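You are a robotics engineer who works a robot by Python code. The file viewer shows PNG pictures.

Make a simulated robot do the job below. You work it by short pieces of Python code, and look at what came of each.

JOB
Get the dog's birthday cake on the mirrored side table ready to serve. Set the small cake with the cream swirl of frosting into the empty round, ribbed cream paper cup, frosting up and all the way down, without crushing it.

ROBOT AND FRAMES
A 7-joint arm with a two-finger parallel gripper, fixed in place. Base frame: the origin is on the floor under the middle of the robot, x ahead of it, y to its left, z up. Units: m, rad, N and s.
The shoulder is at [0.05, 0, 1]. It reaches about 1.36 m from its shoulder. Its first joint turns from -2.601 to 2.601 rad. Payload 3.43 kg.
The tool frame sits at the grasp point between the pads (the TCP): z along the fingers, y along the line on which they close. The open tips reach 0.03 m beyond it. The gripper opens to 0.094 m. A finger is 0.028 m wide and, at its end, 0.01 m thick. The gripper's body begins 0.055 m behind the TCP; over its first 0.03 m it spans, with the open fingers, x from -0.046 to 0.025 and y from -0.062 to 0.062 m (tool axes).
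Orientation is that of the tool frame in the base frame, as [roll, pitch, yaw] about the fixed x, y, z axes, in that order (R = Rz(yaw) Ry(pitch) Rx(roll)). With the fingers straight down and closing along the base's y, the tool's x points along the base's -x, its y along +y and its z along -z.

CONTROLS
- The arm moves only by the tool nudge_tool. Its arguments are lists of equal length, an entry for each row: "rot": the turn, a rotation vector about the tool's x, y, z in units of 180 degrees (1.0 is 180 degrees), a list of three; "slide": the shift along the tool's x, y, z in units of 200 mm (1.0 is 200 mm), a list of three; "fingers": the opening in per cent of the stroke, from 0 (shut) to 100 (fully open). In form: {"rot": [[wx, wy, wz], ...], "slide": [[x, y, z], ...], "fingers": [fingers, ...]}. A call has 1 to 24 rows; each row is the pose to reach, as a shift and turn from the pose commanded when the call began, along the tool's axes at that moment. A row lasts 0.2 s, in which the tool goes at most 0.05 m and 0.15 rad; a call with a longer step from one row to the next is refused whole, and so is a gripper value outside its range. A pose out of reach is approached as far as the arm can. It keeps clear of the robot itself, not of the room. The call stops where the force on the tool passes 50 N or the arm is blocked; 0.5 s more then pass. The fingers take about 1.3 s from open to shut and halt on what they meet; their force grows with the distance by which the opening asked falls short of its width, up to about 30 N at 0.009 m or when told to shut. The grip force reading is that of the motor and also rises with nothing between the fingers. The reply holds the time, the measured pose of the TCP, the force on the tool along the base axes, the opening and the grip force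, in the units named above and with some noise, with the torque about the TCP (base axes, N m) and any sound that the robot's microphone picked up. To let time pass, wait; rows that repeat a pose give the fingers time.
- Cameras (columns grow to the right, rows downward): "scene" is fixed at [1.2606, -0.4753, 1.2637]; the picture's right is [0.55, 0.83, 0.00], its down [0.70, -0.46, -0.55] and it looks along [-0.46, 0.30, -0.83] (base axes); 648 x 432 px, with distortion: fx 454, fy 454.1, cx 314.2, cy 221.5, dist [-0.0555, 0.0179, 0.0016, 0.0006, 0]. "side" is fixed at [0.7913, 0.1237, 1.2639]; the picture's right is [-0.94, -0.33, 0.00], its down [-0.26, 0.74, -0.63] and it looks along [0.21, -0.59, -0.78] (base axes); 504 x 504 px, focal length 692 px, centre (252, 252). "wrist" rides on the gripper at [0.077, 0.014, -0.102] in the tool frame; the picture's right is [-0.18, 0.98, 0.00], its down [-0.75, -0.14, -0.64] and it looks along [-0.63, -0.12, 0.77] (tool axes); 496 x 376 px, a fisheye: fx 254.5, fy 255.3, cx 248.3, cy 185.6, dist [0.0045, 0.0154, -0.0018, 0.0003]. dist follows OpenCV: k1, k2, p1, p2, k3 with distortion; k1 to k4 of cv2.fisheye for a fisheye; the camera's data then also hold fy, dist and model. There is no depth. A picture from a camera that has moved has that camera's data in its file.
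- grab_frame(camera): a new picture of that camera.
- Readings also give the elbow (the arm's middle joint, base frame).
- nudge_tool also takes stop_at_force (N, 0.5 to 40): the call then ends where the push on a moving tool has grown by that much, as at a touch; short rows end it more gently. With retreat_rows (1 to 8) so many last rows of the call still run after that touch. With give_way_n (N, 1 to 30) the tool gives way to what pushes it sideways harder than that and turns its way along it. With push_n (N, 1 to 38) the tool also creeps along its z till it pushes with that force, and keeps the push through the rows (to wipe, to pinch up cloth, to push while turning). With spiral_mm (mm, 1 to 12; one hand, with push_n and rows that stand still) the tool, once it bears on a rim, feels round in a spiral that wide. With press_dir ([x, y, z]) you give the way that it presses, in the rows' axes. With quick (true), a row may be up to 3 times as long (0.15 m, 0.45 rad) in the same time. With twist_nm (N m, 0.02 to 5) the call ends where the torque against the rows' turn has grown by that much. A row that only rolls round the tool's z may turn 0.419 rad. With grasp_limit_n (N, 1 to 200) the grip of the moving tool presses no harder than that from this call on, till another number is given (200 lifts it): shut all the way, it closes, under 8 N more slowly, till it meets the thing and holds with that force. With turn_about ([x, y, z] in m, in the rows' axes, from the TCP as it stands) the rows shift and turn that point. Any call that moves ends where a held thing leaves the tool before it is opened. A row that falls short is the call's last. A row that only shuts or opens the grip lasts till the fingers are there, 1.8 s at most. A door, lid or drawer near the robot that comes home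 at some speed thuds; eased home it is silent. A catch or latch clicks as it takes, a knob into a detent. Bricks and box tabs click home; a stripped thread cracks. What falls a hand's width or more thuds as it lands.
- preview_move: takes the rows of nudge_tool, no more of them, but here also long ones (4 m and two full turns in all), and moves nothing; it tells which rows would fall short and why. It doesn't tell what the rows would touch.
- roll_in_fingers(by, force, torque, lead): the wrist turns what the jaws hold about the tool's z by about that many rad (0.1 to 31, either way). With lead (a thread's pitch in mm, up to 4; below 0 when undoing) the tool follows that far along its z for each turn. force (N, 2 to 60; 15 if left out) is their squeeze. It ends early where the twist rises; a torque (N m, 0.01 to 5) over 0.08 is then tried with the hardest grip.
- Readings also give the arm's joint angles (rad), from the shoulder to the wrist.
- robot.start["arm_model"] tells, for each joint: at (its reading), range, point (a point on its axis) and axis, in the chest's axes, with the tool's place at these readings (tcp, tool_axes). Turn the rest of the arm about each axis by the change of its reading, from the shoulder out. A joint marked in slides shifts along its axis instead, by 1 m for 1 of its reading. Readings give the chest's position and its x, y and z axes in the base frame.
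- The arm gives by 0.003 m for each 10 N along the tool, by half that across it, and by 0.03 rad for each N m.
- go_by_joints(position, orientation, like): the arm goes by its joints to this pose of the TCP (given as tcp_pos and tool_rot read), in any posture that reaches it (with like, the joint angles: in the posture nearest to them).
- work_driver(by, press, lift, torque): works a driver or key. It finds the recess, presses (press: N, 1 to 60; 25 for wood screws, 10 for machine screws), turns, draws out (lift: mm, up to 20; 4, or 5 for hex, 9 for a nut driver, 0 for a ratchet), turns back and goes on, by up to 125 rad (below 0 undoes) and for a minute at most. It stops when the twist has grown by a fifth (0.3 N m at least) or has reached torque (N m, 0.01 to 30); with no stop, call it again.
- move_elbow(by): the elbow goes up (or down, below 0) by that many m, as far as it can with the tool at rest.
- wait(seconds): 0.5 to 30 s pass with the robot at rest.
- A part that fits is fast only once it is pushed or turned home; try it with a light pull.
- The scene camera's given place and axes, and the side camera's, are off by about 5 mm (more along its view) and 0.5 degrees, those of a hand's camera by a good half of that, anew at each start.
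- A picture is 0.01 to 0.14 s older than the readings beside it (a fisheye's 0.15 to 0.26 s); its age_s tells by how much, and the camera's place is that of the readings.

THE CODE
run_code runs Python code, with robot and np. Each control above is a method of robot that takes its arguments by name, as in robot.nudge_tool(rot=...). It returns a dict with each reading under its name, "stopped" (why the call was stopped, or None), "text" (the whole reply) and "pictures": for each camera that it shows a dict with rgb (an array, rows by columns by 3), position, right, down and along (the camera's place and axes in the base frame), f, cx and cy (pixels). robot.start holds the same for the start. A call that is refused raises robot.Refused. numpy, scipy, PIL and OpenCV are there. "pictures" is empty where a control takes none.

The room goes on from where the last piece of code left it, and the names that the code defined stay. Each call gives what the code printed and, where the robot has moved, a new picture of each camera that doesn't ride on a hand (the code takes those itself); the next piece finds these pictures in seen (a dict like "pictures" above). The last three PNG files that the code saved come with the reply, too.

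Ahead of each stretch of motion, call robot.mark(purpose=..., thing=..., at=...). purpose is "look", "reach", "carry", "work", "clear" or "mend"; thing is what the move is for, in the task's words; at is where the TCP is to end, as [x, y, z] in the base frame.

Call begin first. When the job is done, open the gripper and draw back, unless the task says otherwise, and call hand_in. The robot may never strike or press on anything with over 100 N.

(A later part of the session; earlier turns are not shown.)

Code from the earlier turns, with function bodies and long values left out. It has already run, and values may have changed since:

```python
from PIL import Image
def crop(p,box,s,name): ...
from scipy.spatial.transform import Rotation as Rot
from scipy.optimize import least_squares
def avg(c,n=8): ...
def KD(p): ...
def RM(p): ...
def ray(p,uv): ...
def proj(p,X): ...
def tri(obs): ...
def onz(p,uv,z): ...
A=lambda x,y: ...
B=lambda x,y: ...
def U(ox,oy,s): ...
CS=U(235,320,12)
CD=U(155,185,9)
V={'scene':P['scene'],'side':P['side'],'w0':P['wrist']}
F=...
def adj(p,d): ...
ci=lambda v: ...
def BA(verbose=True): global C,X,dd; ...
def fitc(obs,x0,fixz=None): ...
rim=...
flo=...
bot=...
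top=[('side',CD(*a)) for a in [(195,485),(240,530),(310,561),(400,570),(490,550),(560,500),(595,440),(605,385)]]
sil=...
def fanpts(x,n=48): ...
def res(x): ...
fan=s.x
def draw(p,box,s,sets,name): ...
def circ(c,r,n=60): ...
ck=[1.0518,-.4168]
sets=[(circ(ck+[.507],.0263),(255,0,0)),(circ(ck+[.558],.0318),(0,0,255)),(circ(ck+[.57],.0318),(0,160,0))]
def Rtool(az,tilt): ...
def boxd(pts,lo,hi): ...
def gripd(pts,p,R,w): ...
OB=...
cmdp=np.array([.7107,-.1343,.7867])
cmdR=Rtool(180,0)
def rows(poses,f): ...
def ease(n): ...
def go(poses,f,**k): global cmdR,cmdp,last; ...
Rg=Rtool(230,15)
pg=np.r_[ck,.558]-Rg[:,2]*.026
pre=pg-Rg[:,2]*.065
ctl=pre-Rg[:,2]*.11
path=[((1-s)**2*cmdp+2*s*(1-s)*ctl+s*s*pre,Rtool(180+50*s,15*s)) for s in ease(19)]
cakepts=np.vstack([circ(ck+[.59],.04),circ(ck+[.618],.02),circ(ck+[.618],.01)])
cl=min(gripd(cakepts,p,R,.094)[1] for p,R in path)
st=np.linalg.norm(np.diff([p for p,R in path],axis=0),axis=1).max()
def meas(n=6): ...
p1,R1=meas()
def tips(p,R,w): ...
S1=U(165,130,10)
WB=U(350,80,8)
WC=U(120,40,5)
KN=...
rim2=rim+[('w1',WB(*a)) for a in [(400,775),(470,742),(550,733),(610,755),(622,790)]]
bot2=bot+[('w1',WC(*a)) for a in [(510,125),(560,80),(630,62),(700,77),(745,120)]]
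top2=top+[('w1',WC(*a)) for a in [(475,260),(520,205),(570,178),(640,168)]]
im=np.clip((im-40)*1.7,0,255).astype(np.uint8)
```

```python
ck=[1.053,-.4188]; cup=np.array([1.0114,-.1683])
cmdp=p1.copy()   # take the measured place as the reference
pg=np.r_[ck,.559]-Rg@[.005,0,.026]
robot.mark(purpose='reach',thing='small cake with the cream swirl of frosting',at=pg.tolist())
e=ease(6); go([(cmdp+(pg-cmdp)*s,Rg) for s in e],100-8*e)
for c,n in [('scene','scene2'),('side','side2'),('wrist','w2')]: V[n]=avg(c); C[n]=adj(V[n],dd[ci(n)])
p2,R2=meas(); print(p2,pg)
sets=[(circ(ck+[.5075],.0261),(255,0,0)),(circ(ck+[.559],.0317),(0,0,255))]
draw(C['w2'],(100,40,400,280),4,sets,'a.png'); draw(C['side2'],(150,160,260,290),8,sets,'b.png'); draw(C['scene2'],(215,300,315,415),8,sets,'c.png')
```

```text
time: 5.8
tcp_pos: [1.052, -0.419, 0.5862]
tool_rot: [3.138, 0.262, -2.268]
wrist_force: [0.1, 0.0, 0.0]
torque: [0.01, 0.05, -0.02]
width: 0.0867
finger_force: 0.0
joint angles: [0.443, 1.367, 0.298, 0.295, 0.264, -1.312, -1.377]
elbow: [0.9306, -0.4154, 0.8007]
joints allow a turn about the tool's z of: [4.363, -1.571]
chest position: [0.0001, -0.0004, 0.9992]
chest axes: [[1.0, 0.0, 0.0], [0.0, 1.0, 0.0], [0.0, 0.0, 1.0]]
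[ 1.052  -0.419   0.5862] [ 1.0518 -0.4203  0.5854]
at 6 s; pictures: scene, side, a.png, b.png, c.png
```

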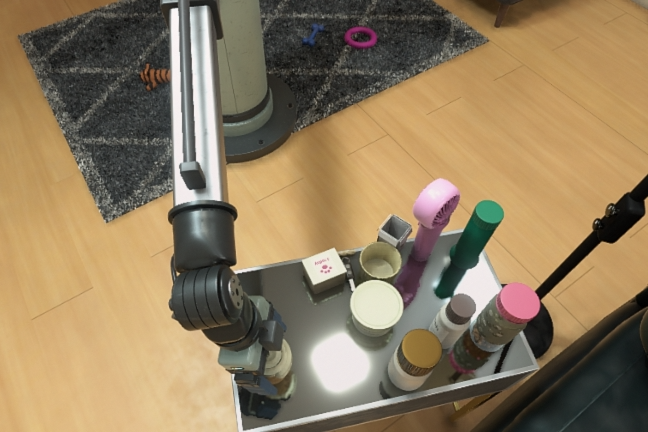

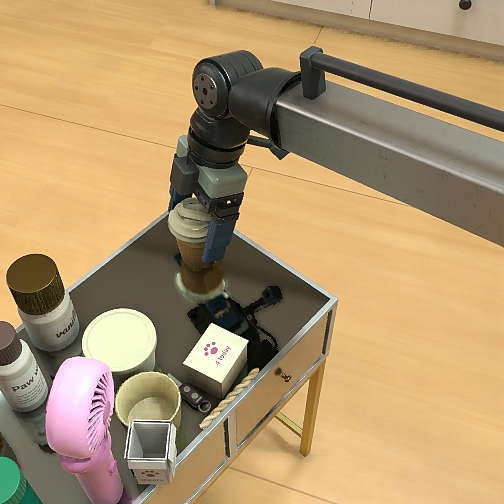

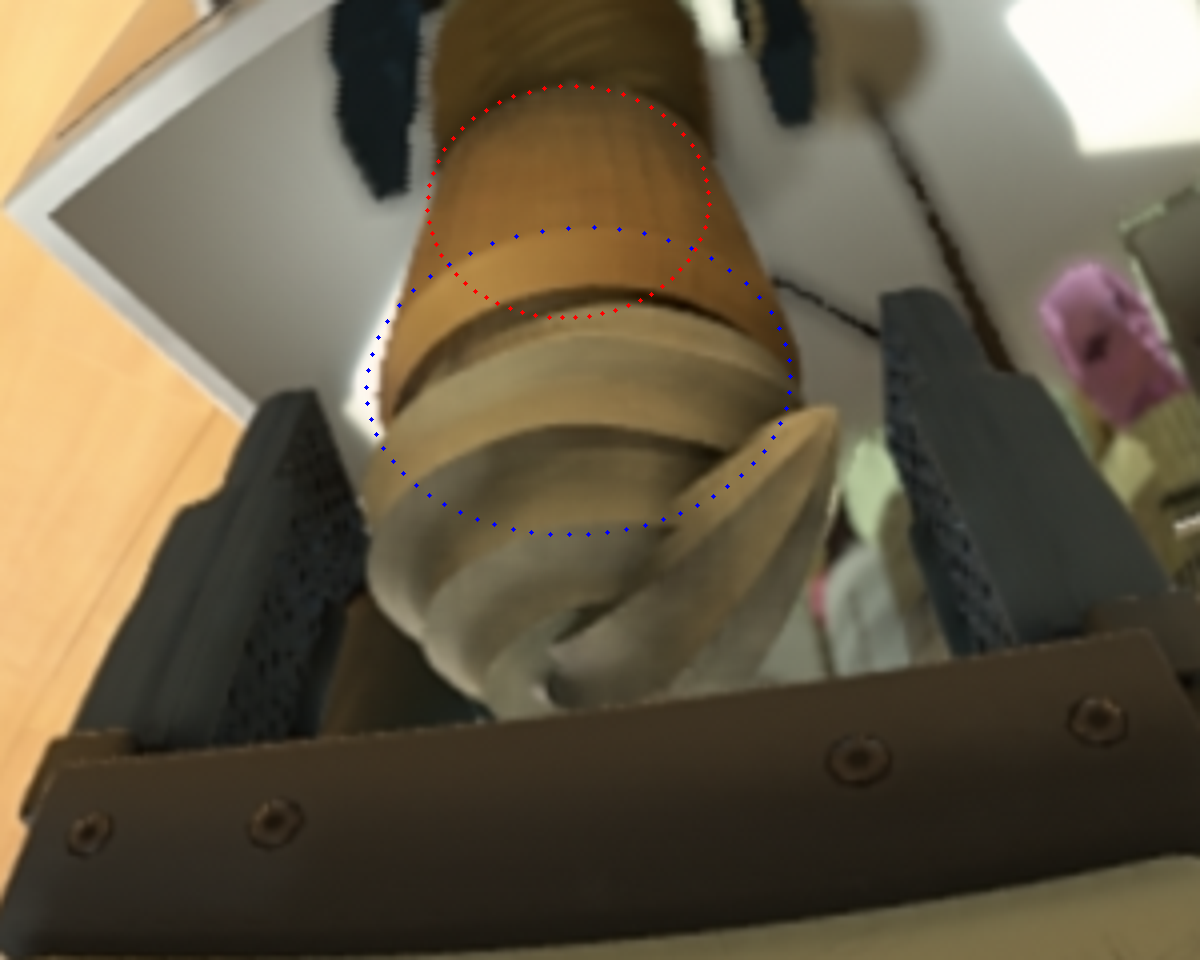

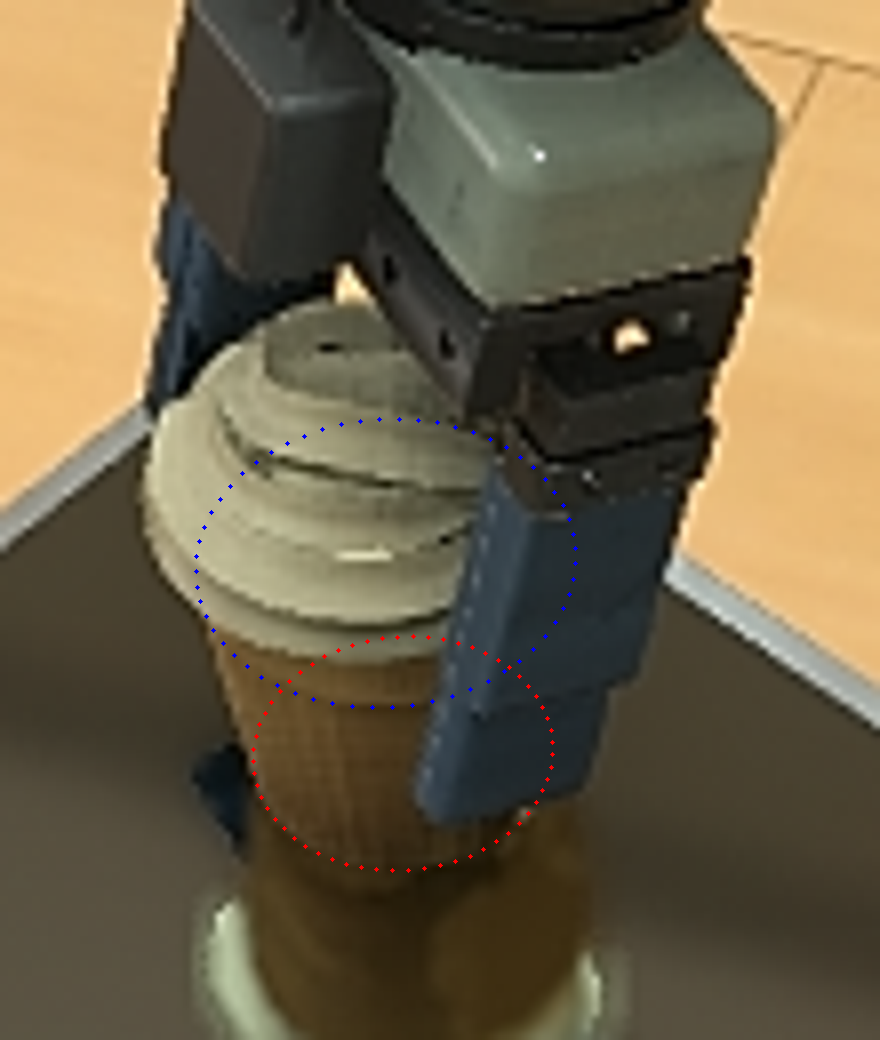

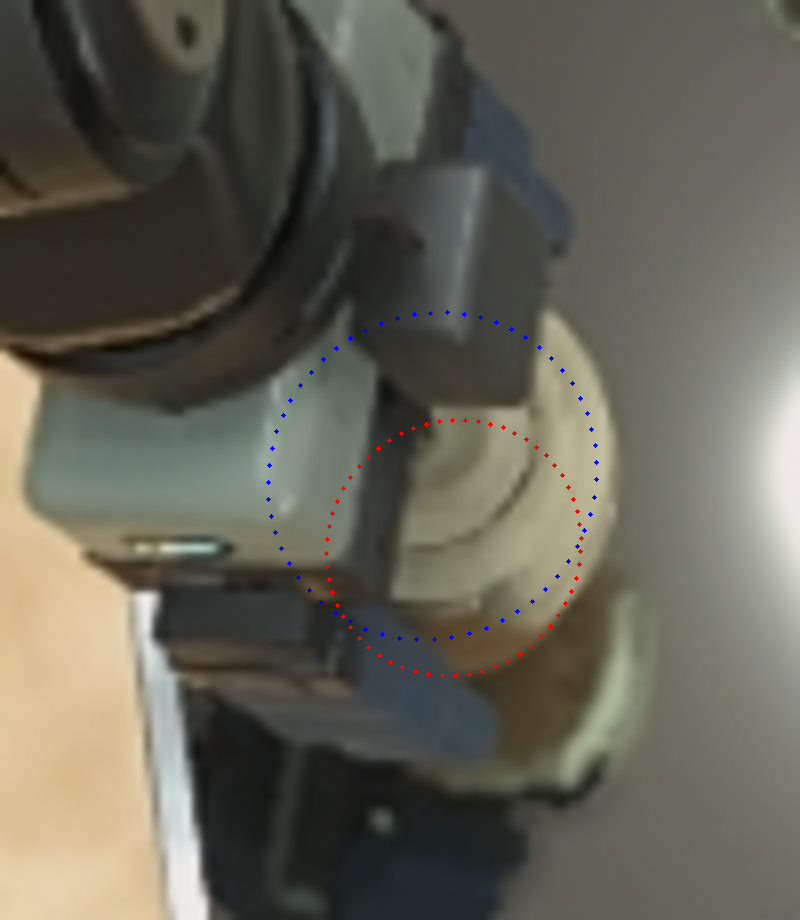

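```python
go([(cmdp,cmdR)],0,grasp_limit_n=3)
for c,n in [('side','side3'),('wrist','w3')]: V[n]=avg(c); C[n]=adj(V[n],dd[ci(n)])
draw(C['w3'],(100,40,400,280),4,sets,'a.png'); draw(C['side3'],(150,160,260,290),8,sets,'b.png')
```

```text
time: 8.7
tcp_pos: [1.0525, -0.4189, 0.5861]
tool_rot: [3.138, 0.262, -2.268]
wrist_force: [0.1, 0.5, -0.3]
mean force: [0.05, -0.08, -0.17]
torque: [0.0, 0.01, 0.01]
width: 0.0547
finger_force: 2.8
joint angles: [0.442, 1.367, 0.298, 0.297, 0.264, -1.311, -1.377]
elbow: [0.9306, -0.4154, 0.8007]
joints allow a turn about the tool's z of: [4.363, -1.571]
chest position: [0.0001, -0.0004, 0.9992]
chest axes: [[1.0, 0.0, 0.0], [0.0, 1.0, 0.0], [0.0, 0.0, 1.0]]
at 9 s; pictures: scene, side, a.png, b.png
```

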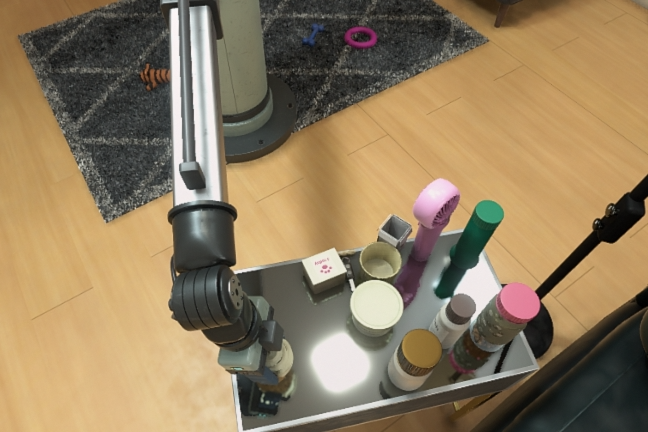

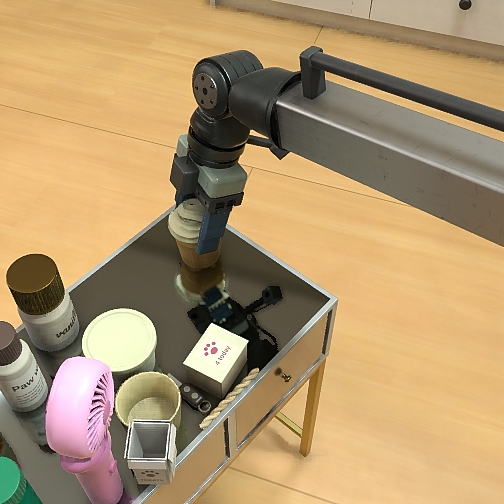

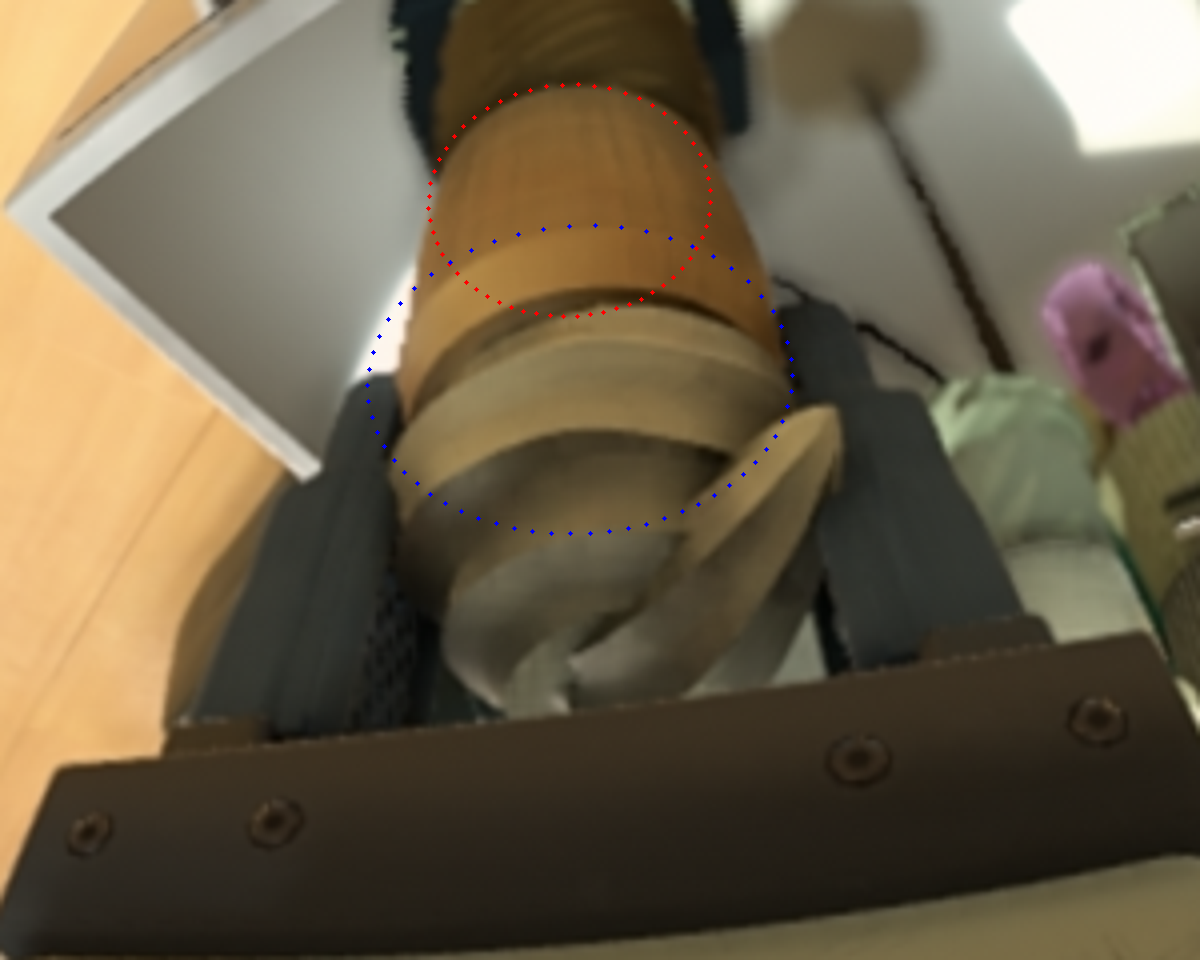

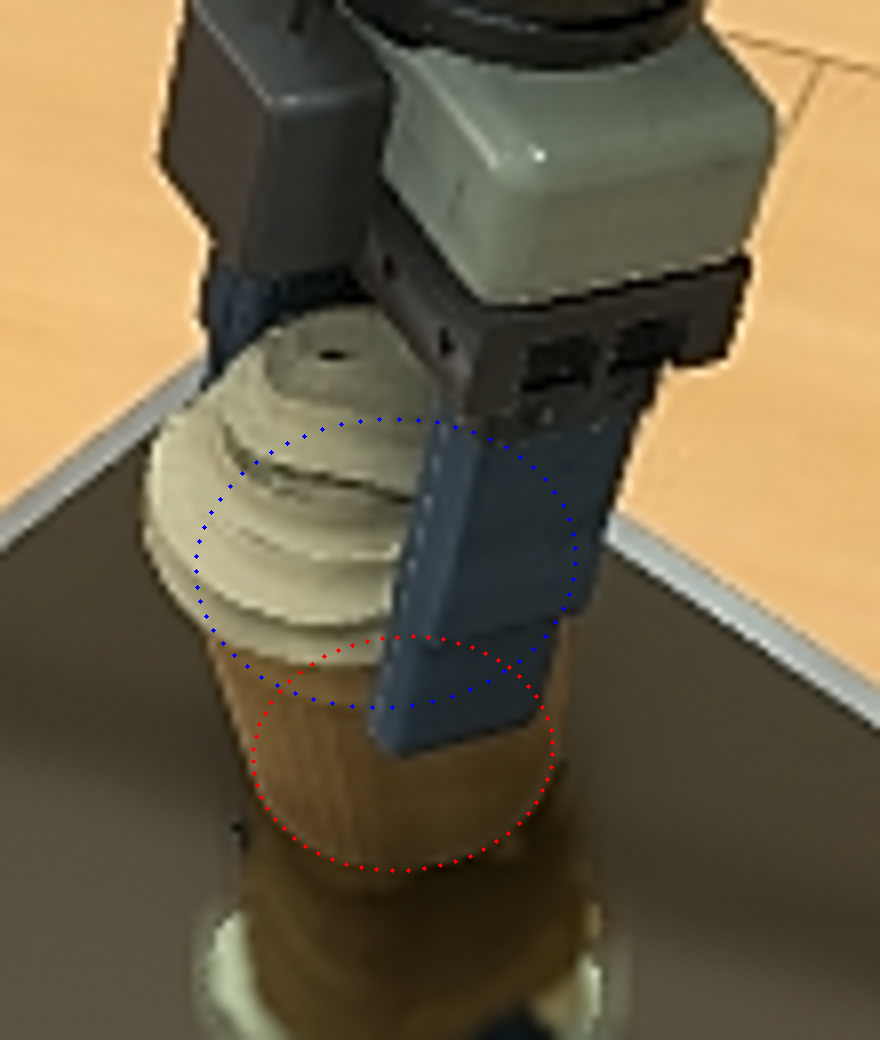

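```python
r=robot.grab_frame(camera='wrist'); print(r.keys(), r['text'])
def fanpts(x,n=72):
    c=x[:3]; ax=np.array([np.cos(x[3])*np.cos(x[4]),np.sin(x[3])*np.cos(x[4]),np.sin(x[4])]); u=np.cross(ax,[0,0,1]);u/=np.linalg.norm(u); w=np.cross(ax,u)
    t=np.linspace(0,2*np.pi,n,endpoint=False); ring=np.outer(np.cos(t),u)+np.outer(np.sin(t),w)
    return np.vstack([c+ax*x[6]*h+ring*(x[5]-x[7]*abs(h)**3) for h in np.linspace(-1,1,11)])
sil['w1']=[(a/2-.5,b/2-.5) for a,b in [(908,592),(898,611),(872,620),(905,560)]]
s=least_squares(res,np.r_[fan[:7],.005],x_scale=[.01,.01,.01,.2,.2,.01,.01,.01],loss='soft_l1'); fan=s.x; print(fan,np.round(s.fun,1))
fp=fanpts(fan); OB['fan']=fp; d=np.hypot(*(fp[:,:2]-cup).T); print(d.min(),fp[d.argmin()])
tc=np.mean([X['tr%d'%i] for i in (1,2,3,4)],0); tq=[tc+(X['tr%d'%i]-tc)*1.25 for i in (1,2,3,4,1)]
OB['treat']=np.vstack([np.linspace(tq[i],tq[i+1],20) for i in range(4)]); OB['tub']=circ(X['lid'],.043)
ct=np.array([.0056,0,.0268])
for az in [275,280,285]:
  for t in [15,18]:
    R=Rtool(az,t)
    print(az,t,[gripd(fp,np.r_[cup,z]-R@ct,R,.055)[1].item() for z in [.635,.62,.605,.595,.585,.575,.567]],[gripd(OB[k],np.r_[cup,.567]-R@ct,R,.076)[1].item() for k in ['tub','treat']])
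draw(C['scene'],(400,165,480,245),10,[(fp[::3],(0,0,255))],'a.png'); draw(C['side'],(30,345,130,475),8,[(fp[::3],(0,0,255))],'b.png'); draw(C['w1'],(390,200,480,320),8,[(fp[::3],(0,0,255))],'c.png')
```

```text
dict_keys(['stopped', 'text', 'taken', 'pictures']) taken
[ 1.0262 -0.0901  0.6868  0.1757 -0.0251  0.0435  0.0167  0.0037] [-1.3  0.6  1.3  0.9 -1.5 -3.5 -3.4  0.1  3.1 -0.6 -2.6 -2.7 -0.8  0.1
  0.2  1.8  1.4  0.1 -0.4 -0.4  0.3  1.7  1.8  0.3 -0.4 -0.5 -0.8  0.2
  0.3 -0.9]
0.035996701498570094 [ 1.0203 -0.1334  0.6871]
275 15 [0.0192, 0.0108, 0.0058, 0.0043, 0.0053, 0.0077, 0.0097] [0.0119, 0.008]
275 18 [0.0238, 0.0157, 0.0107, 0.0093, 0.0098, 0.0122, 0.0146] [0.0116, 0.0086]
280 15 [0.0183, 0.0097, 0.0046, 0.0031, 0.0041, 0.0066, 0.0086] [0.0163, 0.0114]
280 18 [0.0228, 0.0147, 0.0094, 0.0081, 0.0086, 0.011, 0.0134] [0.0159, 0.0119]
285 15 [0.0177, 0.009, 0.0041, 0.0027, 0.0037, 0.0056, 0.0075] [0.0204, 0.0147]
285 18 [0.0209, 0.0136, 0.0083, 0.0071, 0.0075, 0.0099, 0.0123] [0.02, 0.0151]
at 9 s; pictures: a.png, b.png, c.png
```

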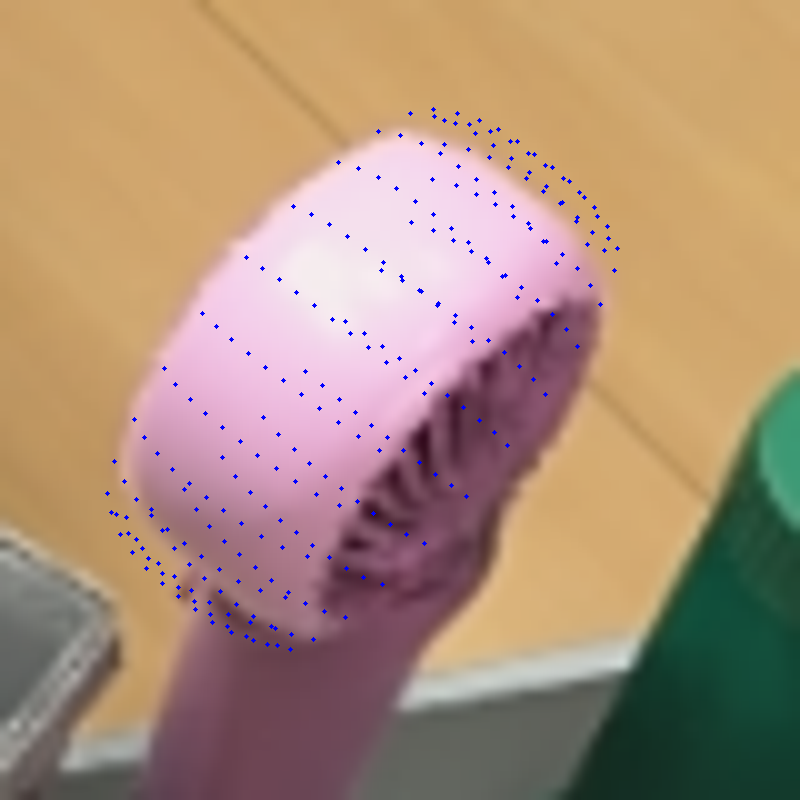

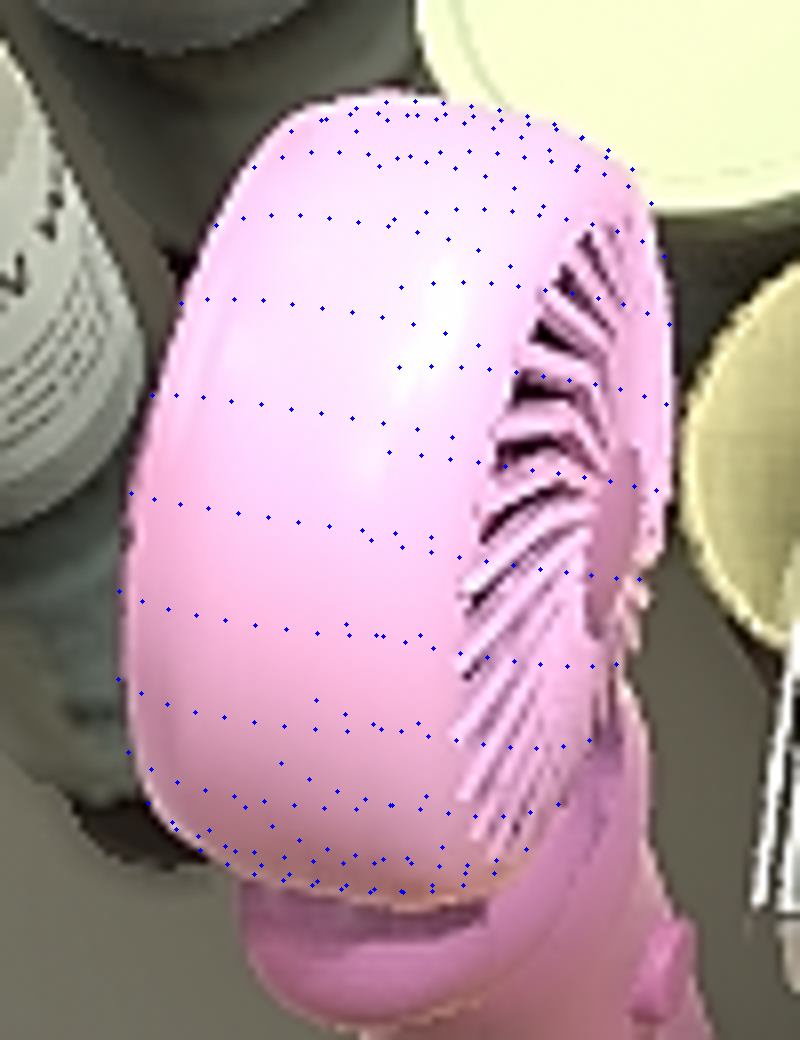

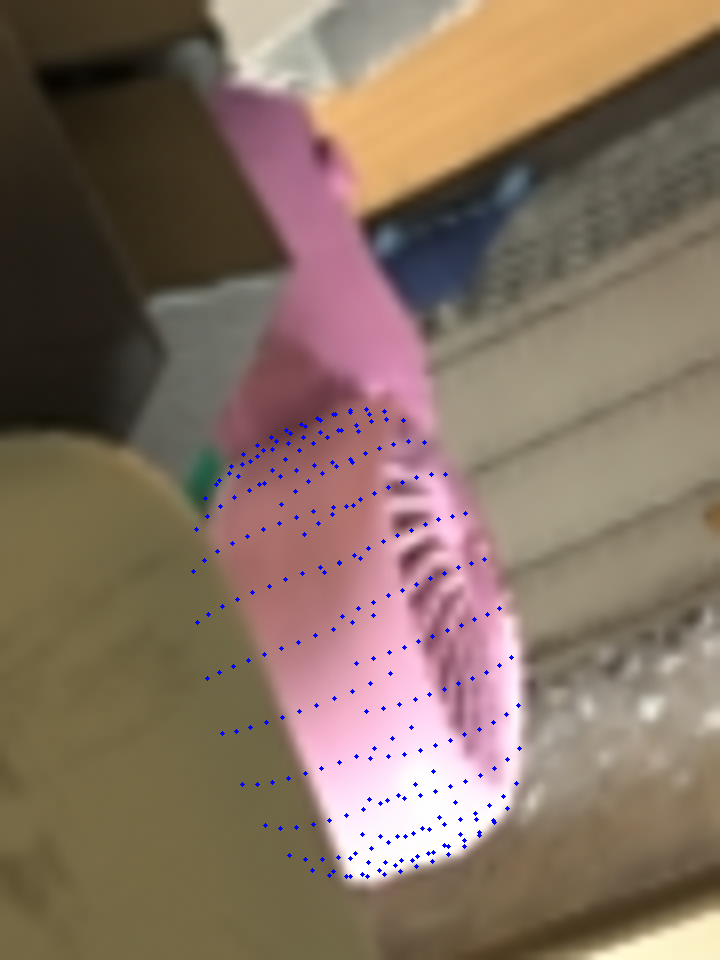

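```python
Rp=Rtool(280,15); pp=np.r_[cup,.567]-Rp@ct
robot.mark(purpose='carry',thing='small cake with the cream swirl of frosting',at=pp.tolist())
go([(cmdp+np.array([0,0,.03])*s,cmdR) for s in ease(5)],0)
for c,n in [('side','side4'),('wrist','w4')]: V[n]=avg(c); C[n]=adj(V[n],dd[ci(n)])
p4,R4=meas(); dl=p4-np.array([1.0523,-.419,.5861])
s4=[(a+dl,b) for a,b in sets]
draw(C['w4'],(100,40,400,280),4,s4,'a.png'); draw(C['side4'],(150,140,260,280),8,s4,'b.png')
```

```text
time: 10.4
tcp_pos: [1.0517, -0.4188, 0.6151]
tool_rot: [3.14, 0.262, -2.268]
wrist_force: [0.0, -0.8, -0.4]
torque: [0.01, 0.02, -0.01]
width: 0.0581
finger_force: 0.3
joint angles: [0.442, 1.395, 0.297, 0.293, 0.26, -1.337, -1.37]
elbow: [0.9311, -0.4163, 0.8289]
joints allow a turn about the tool's z of: [4.363, -1.571]
chest position: [0.0001, -0.0004, 0.9992]
chest axes: [[1.0, 0.0, 0.0], [0.0, 1.0, 0.0], [0.0, 0.0, 1.0]]
at 10 s; pictures: scene, side, a.png, b.png
```

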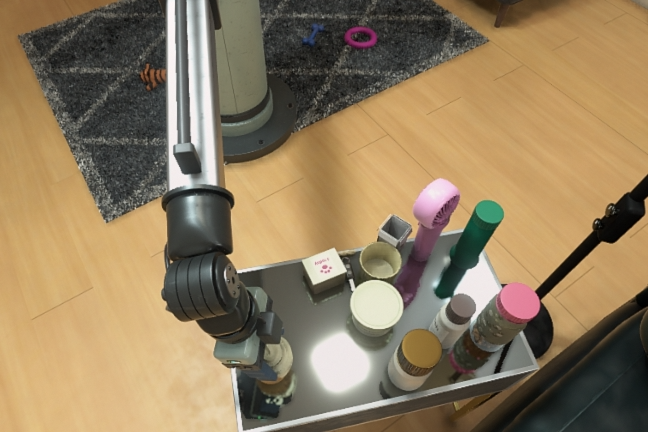

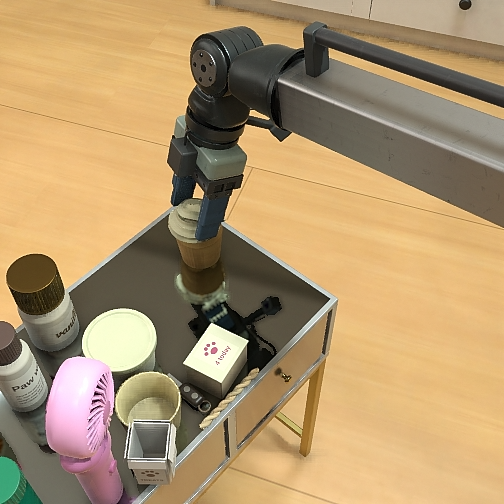

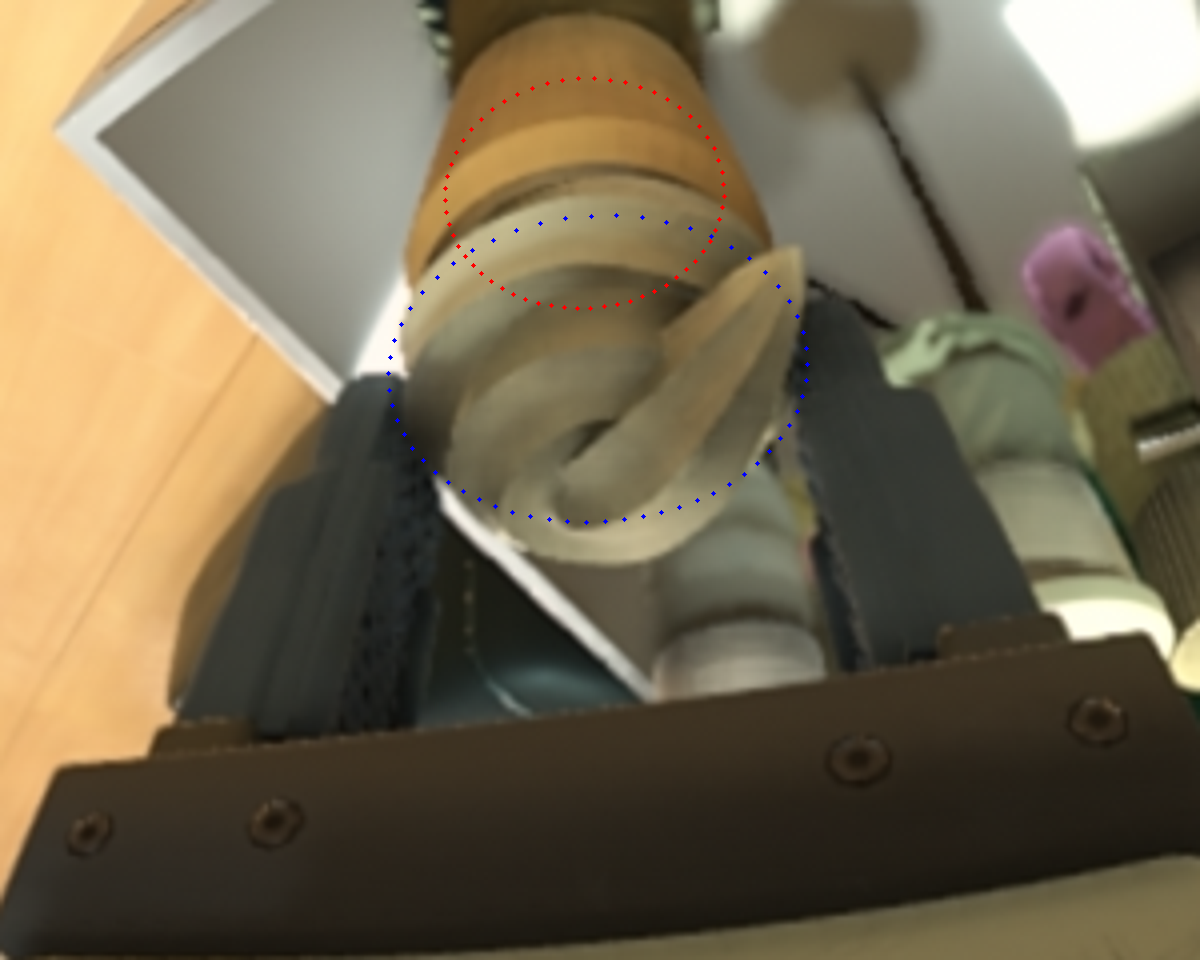

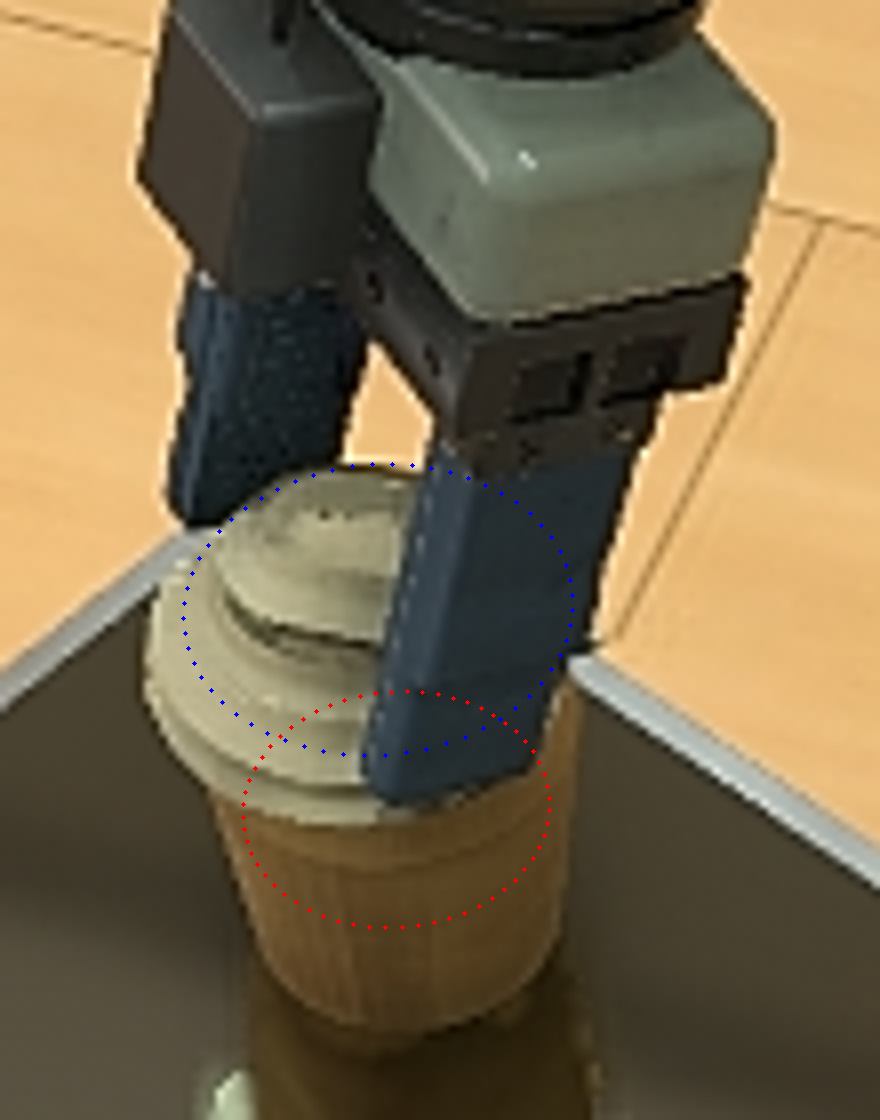

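```python
pg2=pg+np.array([0,0,-.003])+Rg[:,1]*.001
robot.mark(purpose='mend',thing='small cake with the cream swirl of frosting',at=pg2.tolist())
go([(cmdp,cmdR)]+[(cmdp+(pg2-cmdp)*s,Rg) for s in ease(4)],86,grasp_limit_n=5)
for c,n in [('side','side5'),('wrist','w5')]: V[n]=avg(c); C[n]=adj(V[n],dd[ci(n)])
draw(C['w5'],(100,40,400,280),4,sets,'a.png'); draw(C['side5'],(150,160,260,290),8,sets,'b.png')
```

```text
time: 12.5
tcp_pos: [1.0501, -0.4187, 0.5835]
tool_rot: [3.14, 0.262, -2.268]
wrist_force: [-0.2, -0.6, 0.0]
torque: [-0.02, -0.03, 0.0]
width: 0.0809
finger_force: 0.0
joint angles: [0.443, 1.367, 0.298, 0.295, 0.264, -1.311, -1.377]
elbow: [0.9312, -0.4159, 0.7997]
joints allow a turn about the tool's z of: [4.363, -1.571]
chest position: [0.0001, -0.0004, 0.9992]
chest axes: [[1.0, 0.0, 0.0], [0.0, 1.0, 0.0], [0.0, 0.0, 1.0]]
at 13 s; pictures: scene, side, a.png, b.png
```

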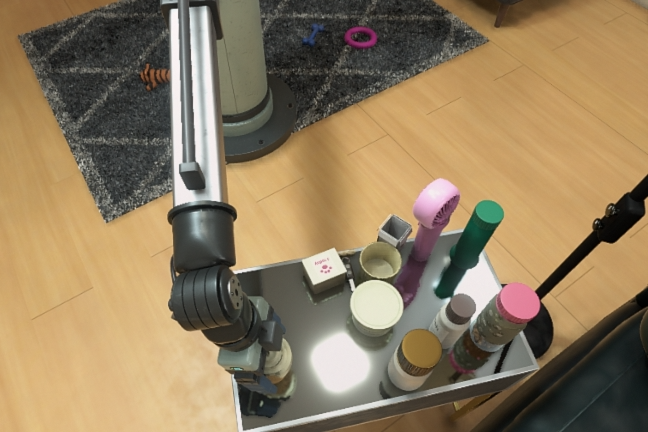

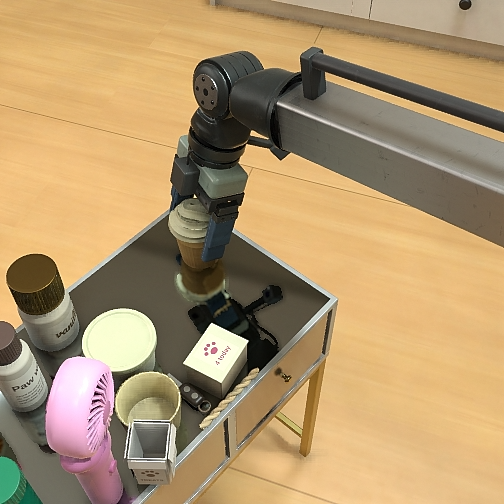

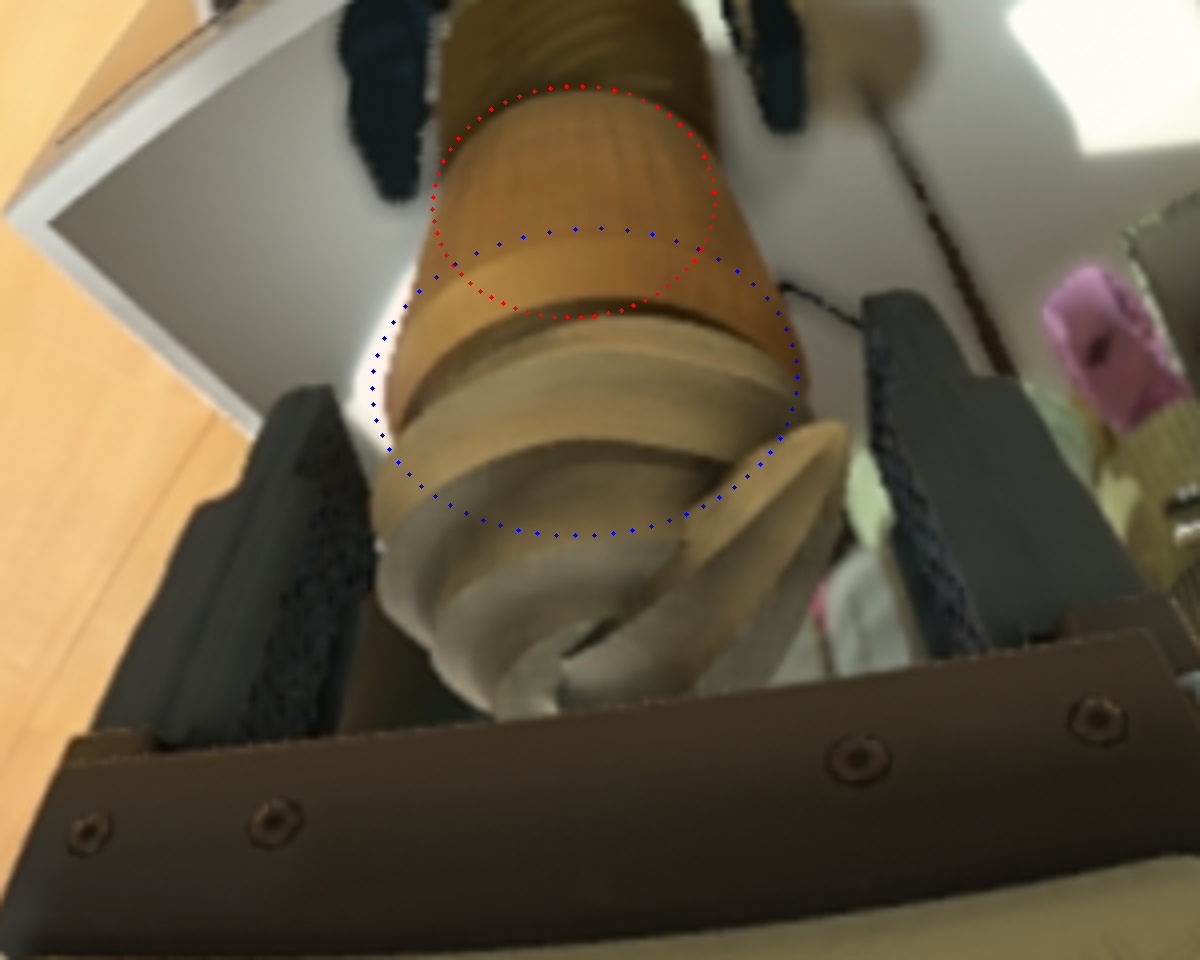

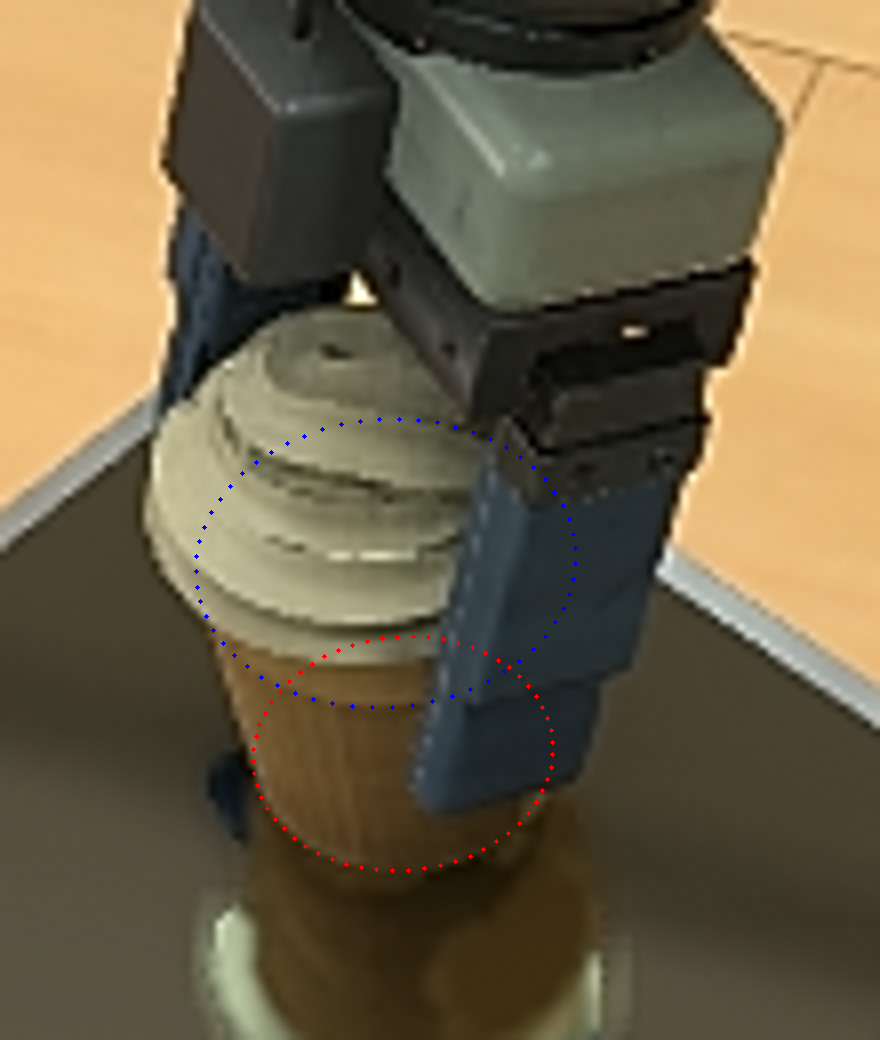

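```python
go([(cmdp,cmdR)],57,grasp_limit_n=5)
for c,n in [('side','side6'),('wrist','w6')]: V[n]=avg(c); C[n]=adj(V[n],dd[ci(n)])
draw(C['w6'],(100,40,400,280),4,sets,'a.png'); draw(C['side6'],(150,160,260,290),8,sets,'b.png')
```

```text
time: 14.9
tcp_pos: [1.0501, -0.4188, 0.5837]
tool_rot: [3.14, 0.262, -2.268]
wrist_force: [0.3, 0.3, 0.6]
mean force: [0.08, -0.14, 0.2]
torque: [0.0, 0.0, -0.02]
width: 0.0533
finger_force: 3.9
joint angles: [0.443, 1.367, 0.298, 0.295, 0.264, -1.311, -1.377]
elbow: [0.9312, -0.4159, 0.7997]
joints allow a turn about the tool's z of: [4.363, -1.571]
chest position: [0.0001, -0.0004, 0.9992]
chest axes: [[1.0, 0.0, 0.0], [0.0, 1.0, 0.0], [0.0, 0.0, 1.0]]
at 15 s; pictures: scene, side, a.png, b.png
```

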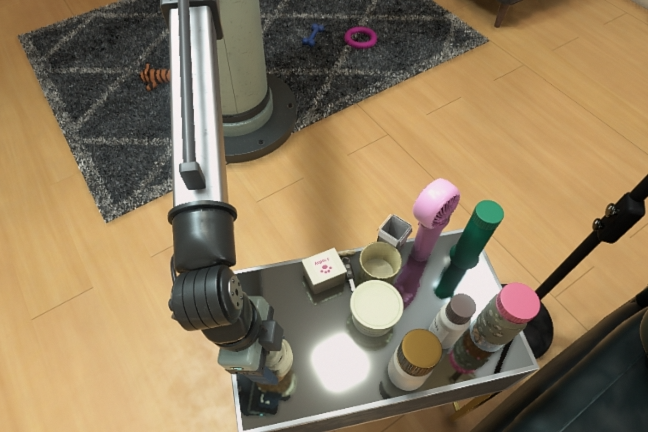

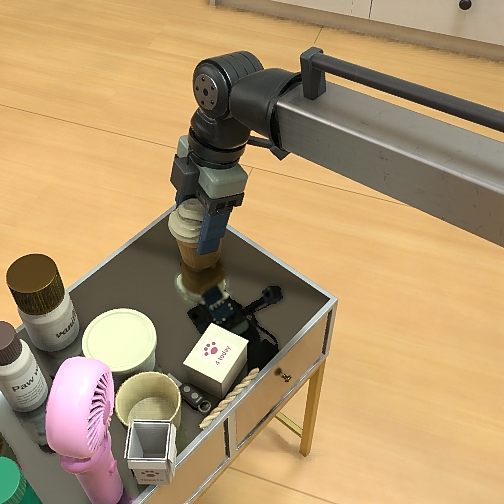

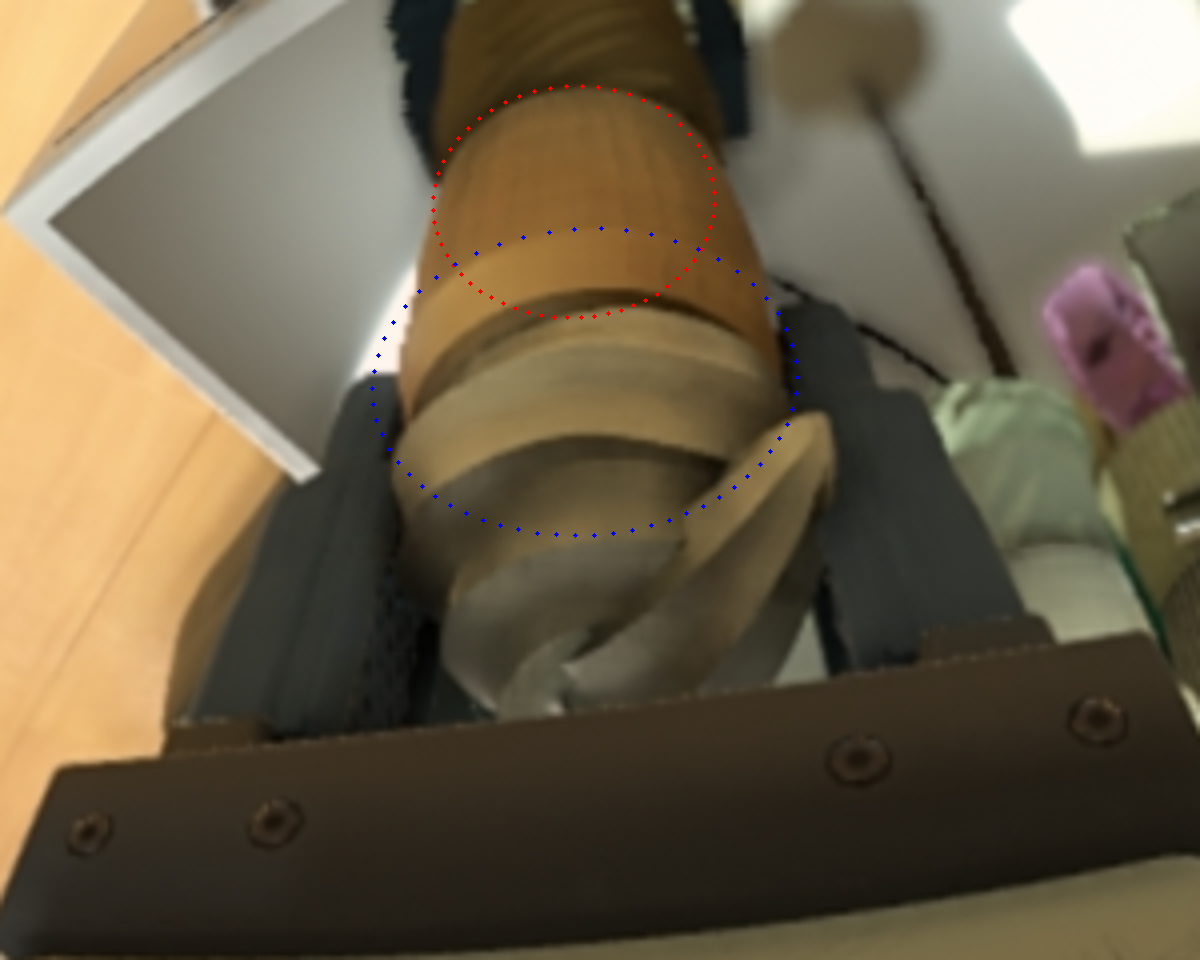

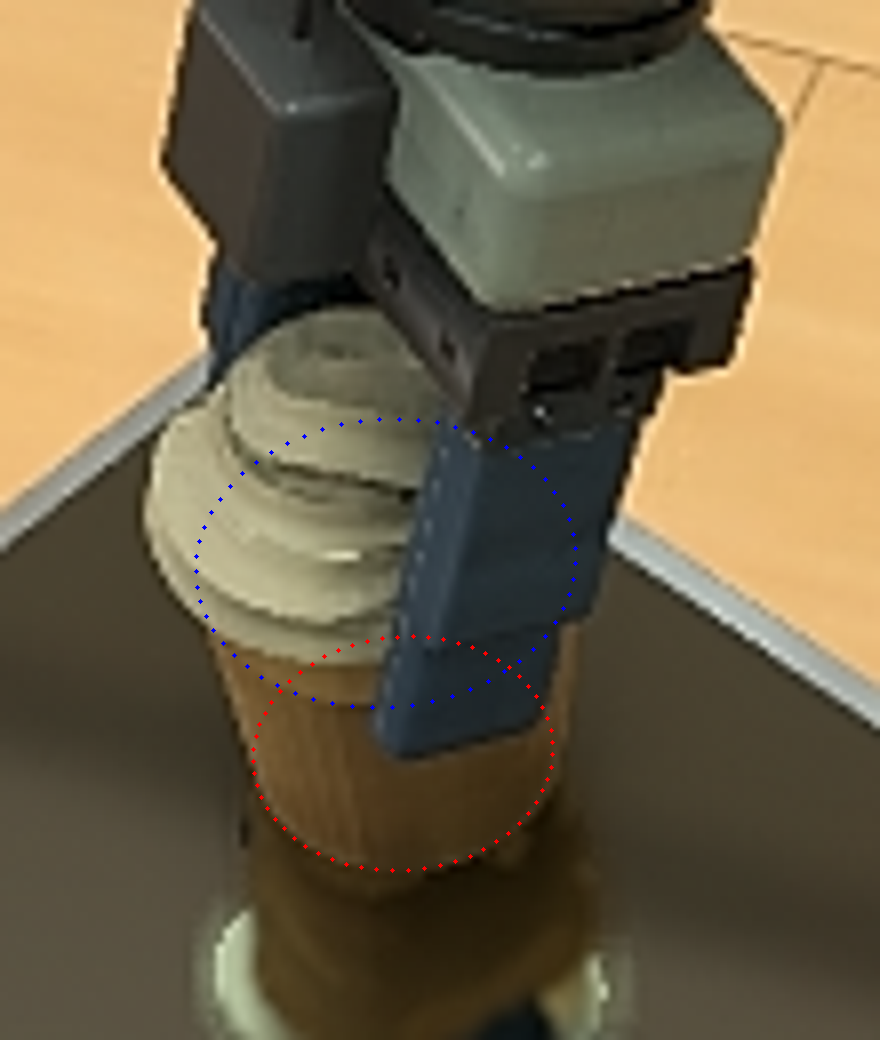

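```python
p6=np.array(last['tcp_pos'])
robot.mark(purpose='carry',thing='small cake with the cream swirl of frosting',at=pp.tolist())
go([(cmdp+np.array([0,0,.02])*s,cmdR) for s in ease(5)],57,grasp_limit_n=6)
for c,n in [('side','side7'),('wrist','w7')]: V[n]=avg(c); C[n]=adj(V[n],dd[ci(n)])
p7,R7=meas(); s4=[(a+p7-p6,b) for a,b in sets]
draw(C['w7'],(100,40,400,280),4,s4,'a.png'); draw(C['side7'],(150,150,260,290),8,s4,'b.png')
```

```text
time: 16.4
tcp_pos: [1.051, -0.4189, 0.6034]
tool_rot: [3.14, 0.262, -2.268]
wrist_force: [0.4, 0.9, -0.9]
torque: [0.02, 0.0, -0.04]
width: 0.0528
finger_force: 1.9
joint angles: [0.443, 1.382, 0.297, 0.293, 0.262, -1.326, -1.374]
elbow: [0.9291, -0.4162, 0.8129]
joints allow a turn about the tool's z of: [4.363, -1.571]
chest position: [0.0001, -0.0004, 0.9992]
chest axes: [[1.0, 0.0, 0.0], [0.0, 1.0, 0.0], [0.0, 0.0, 1.0]]
at 16 s; pictures: scene, side, a.png, b.png
```

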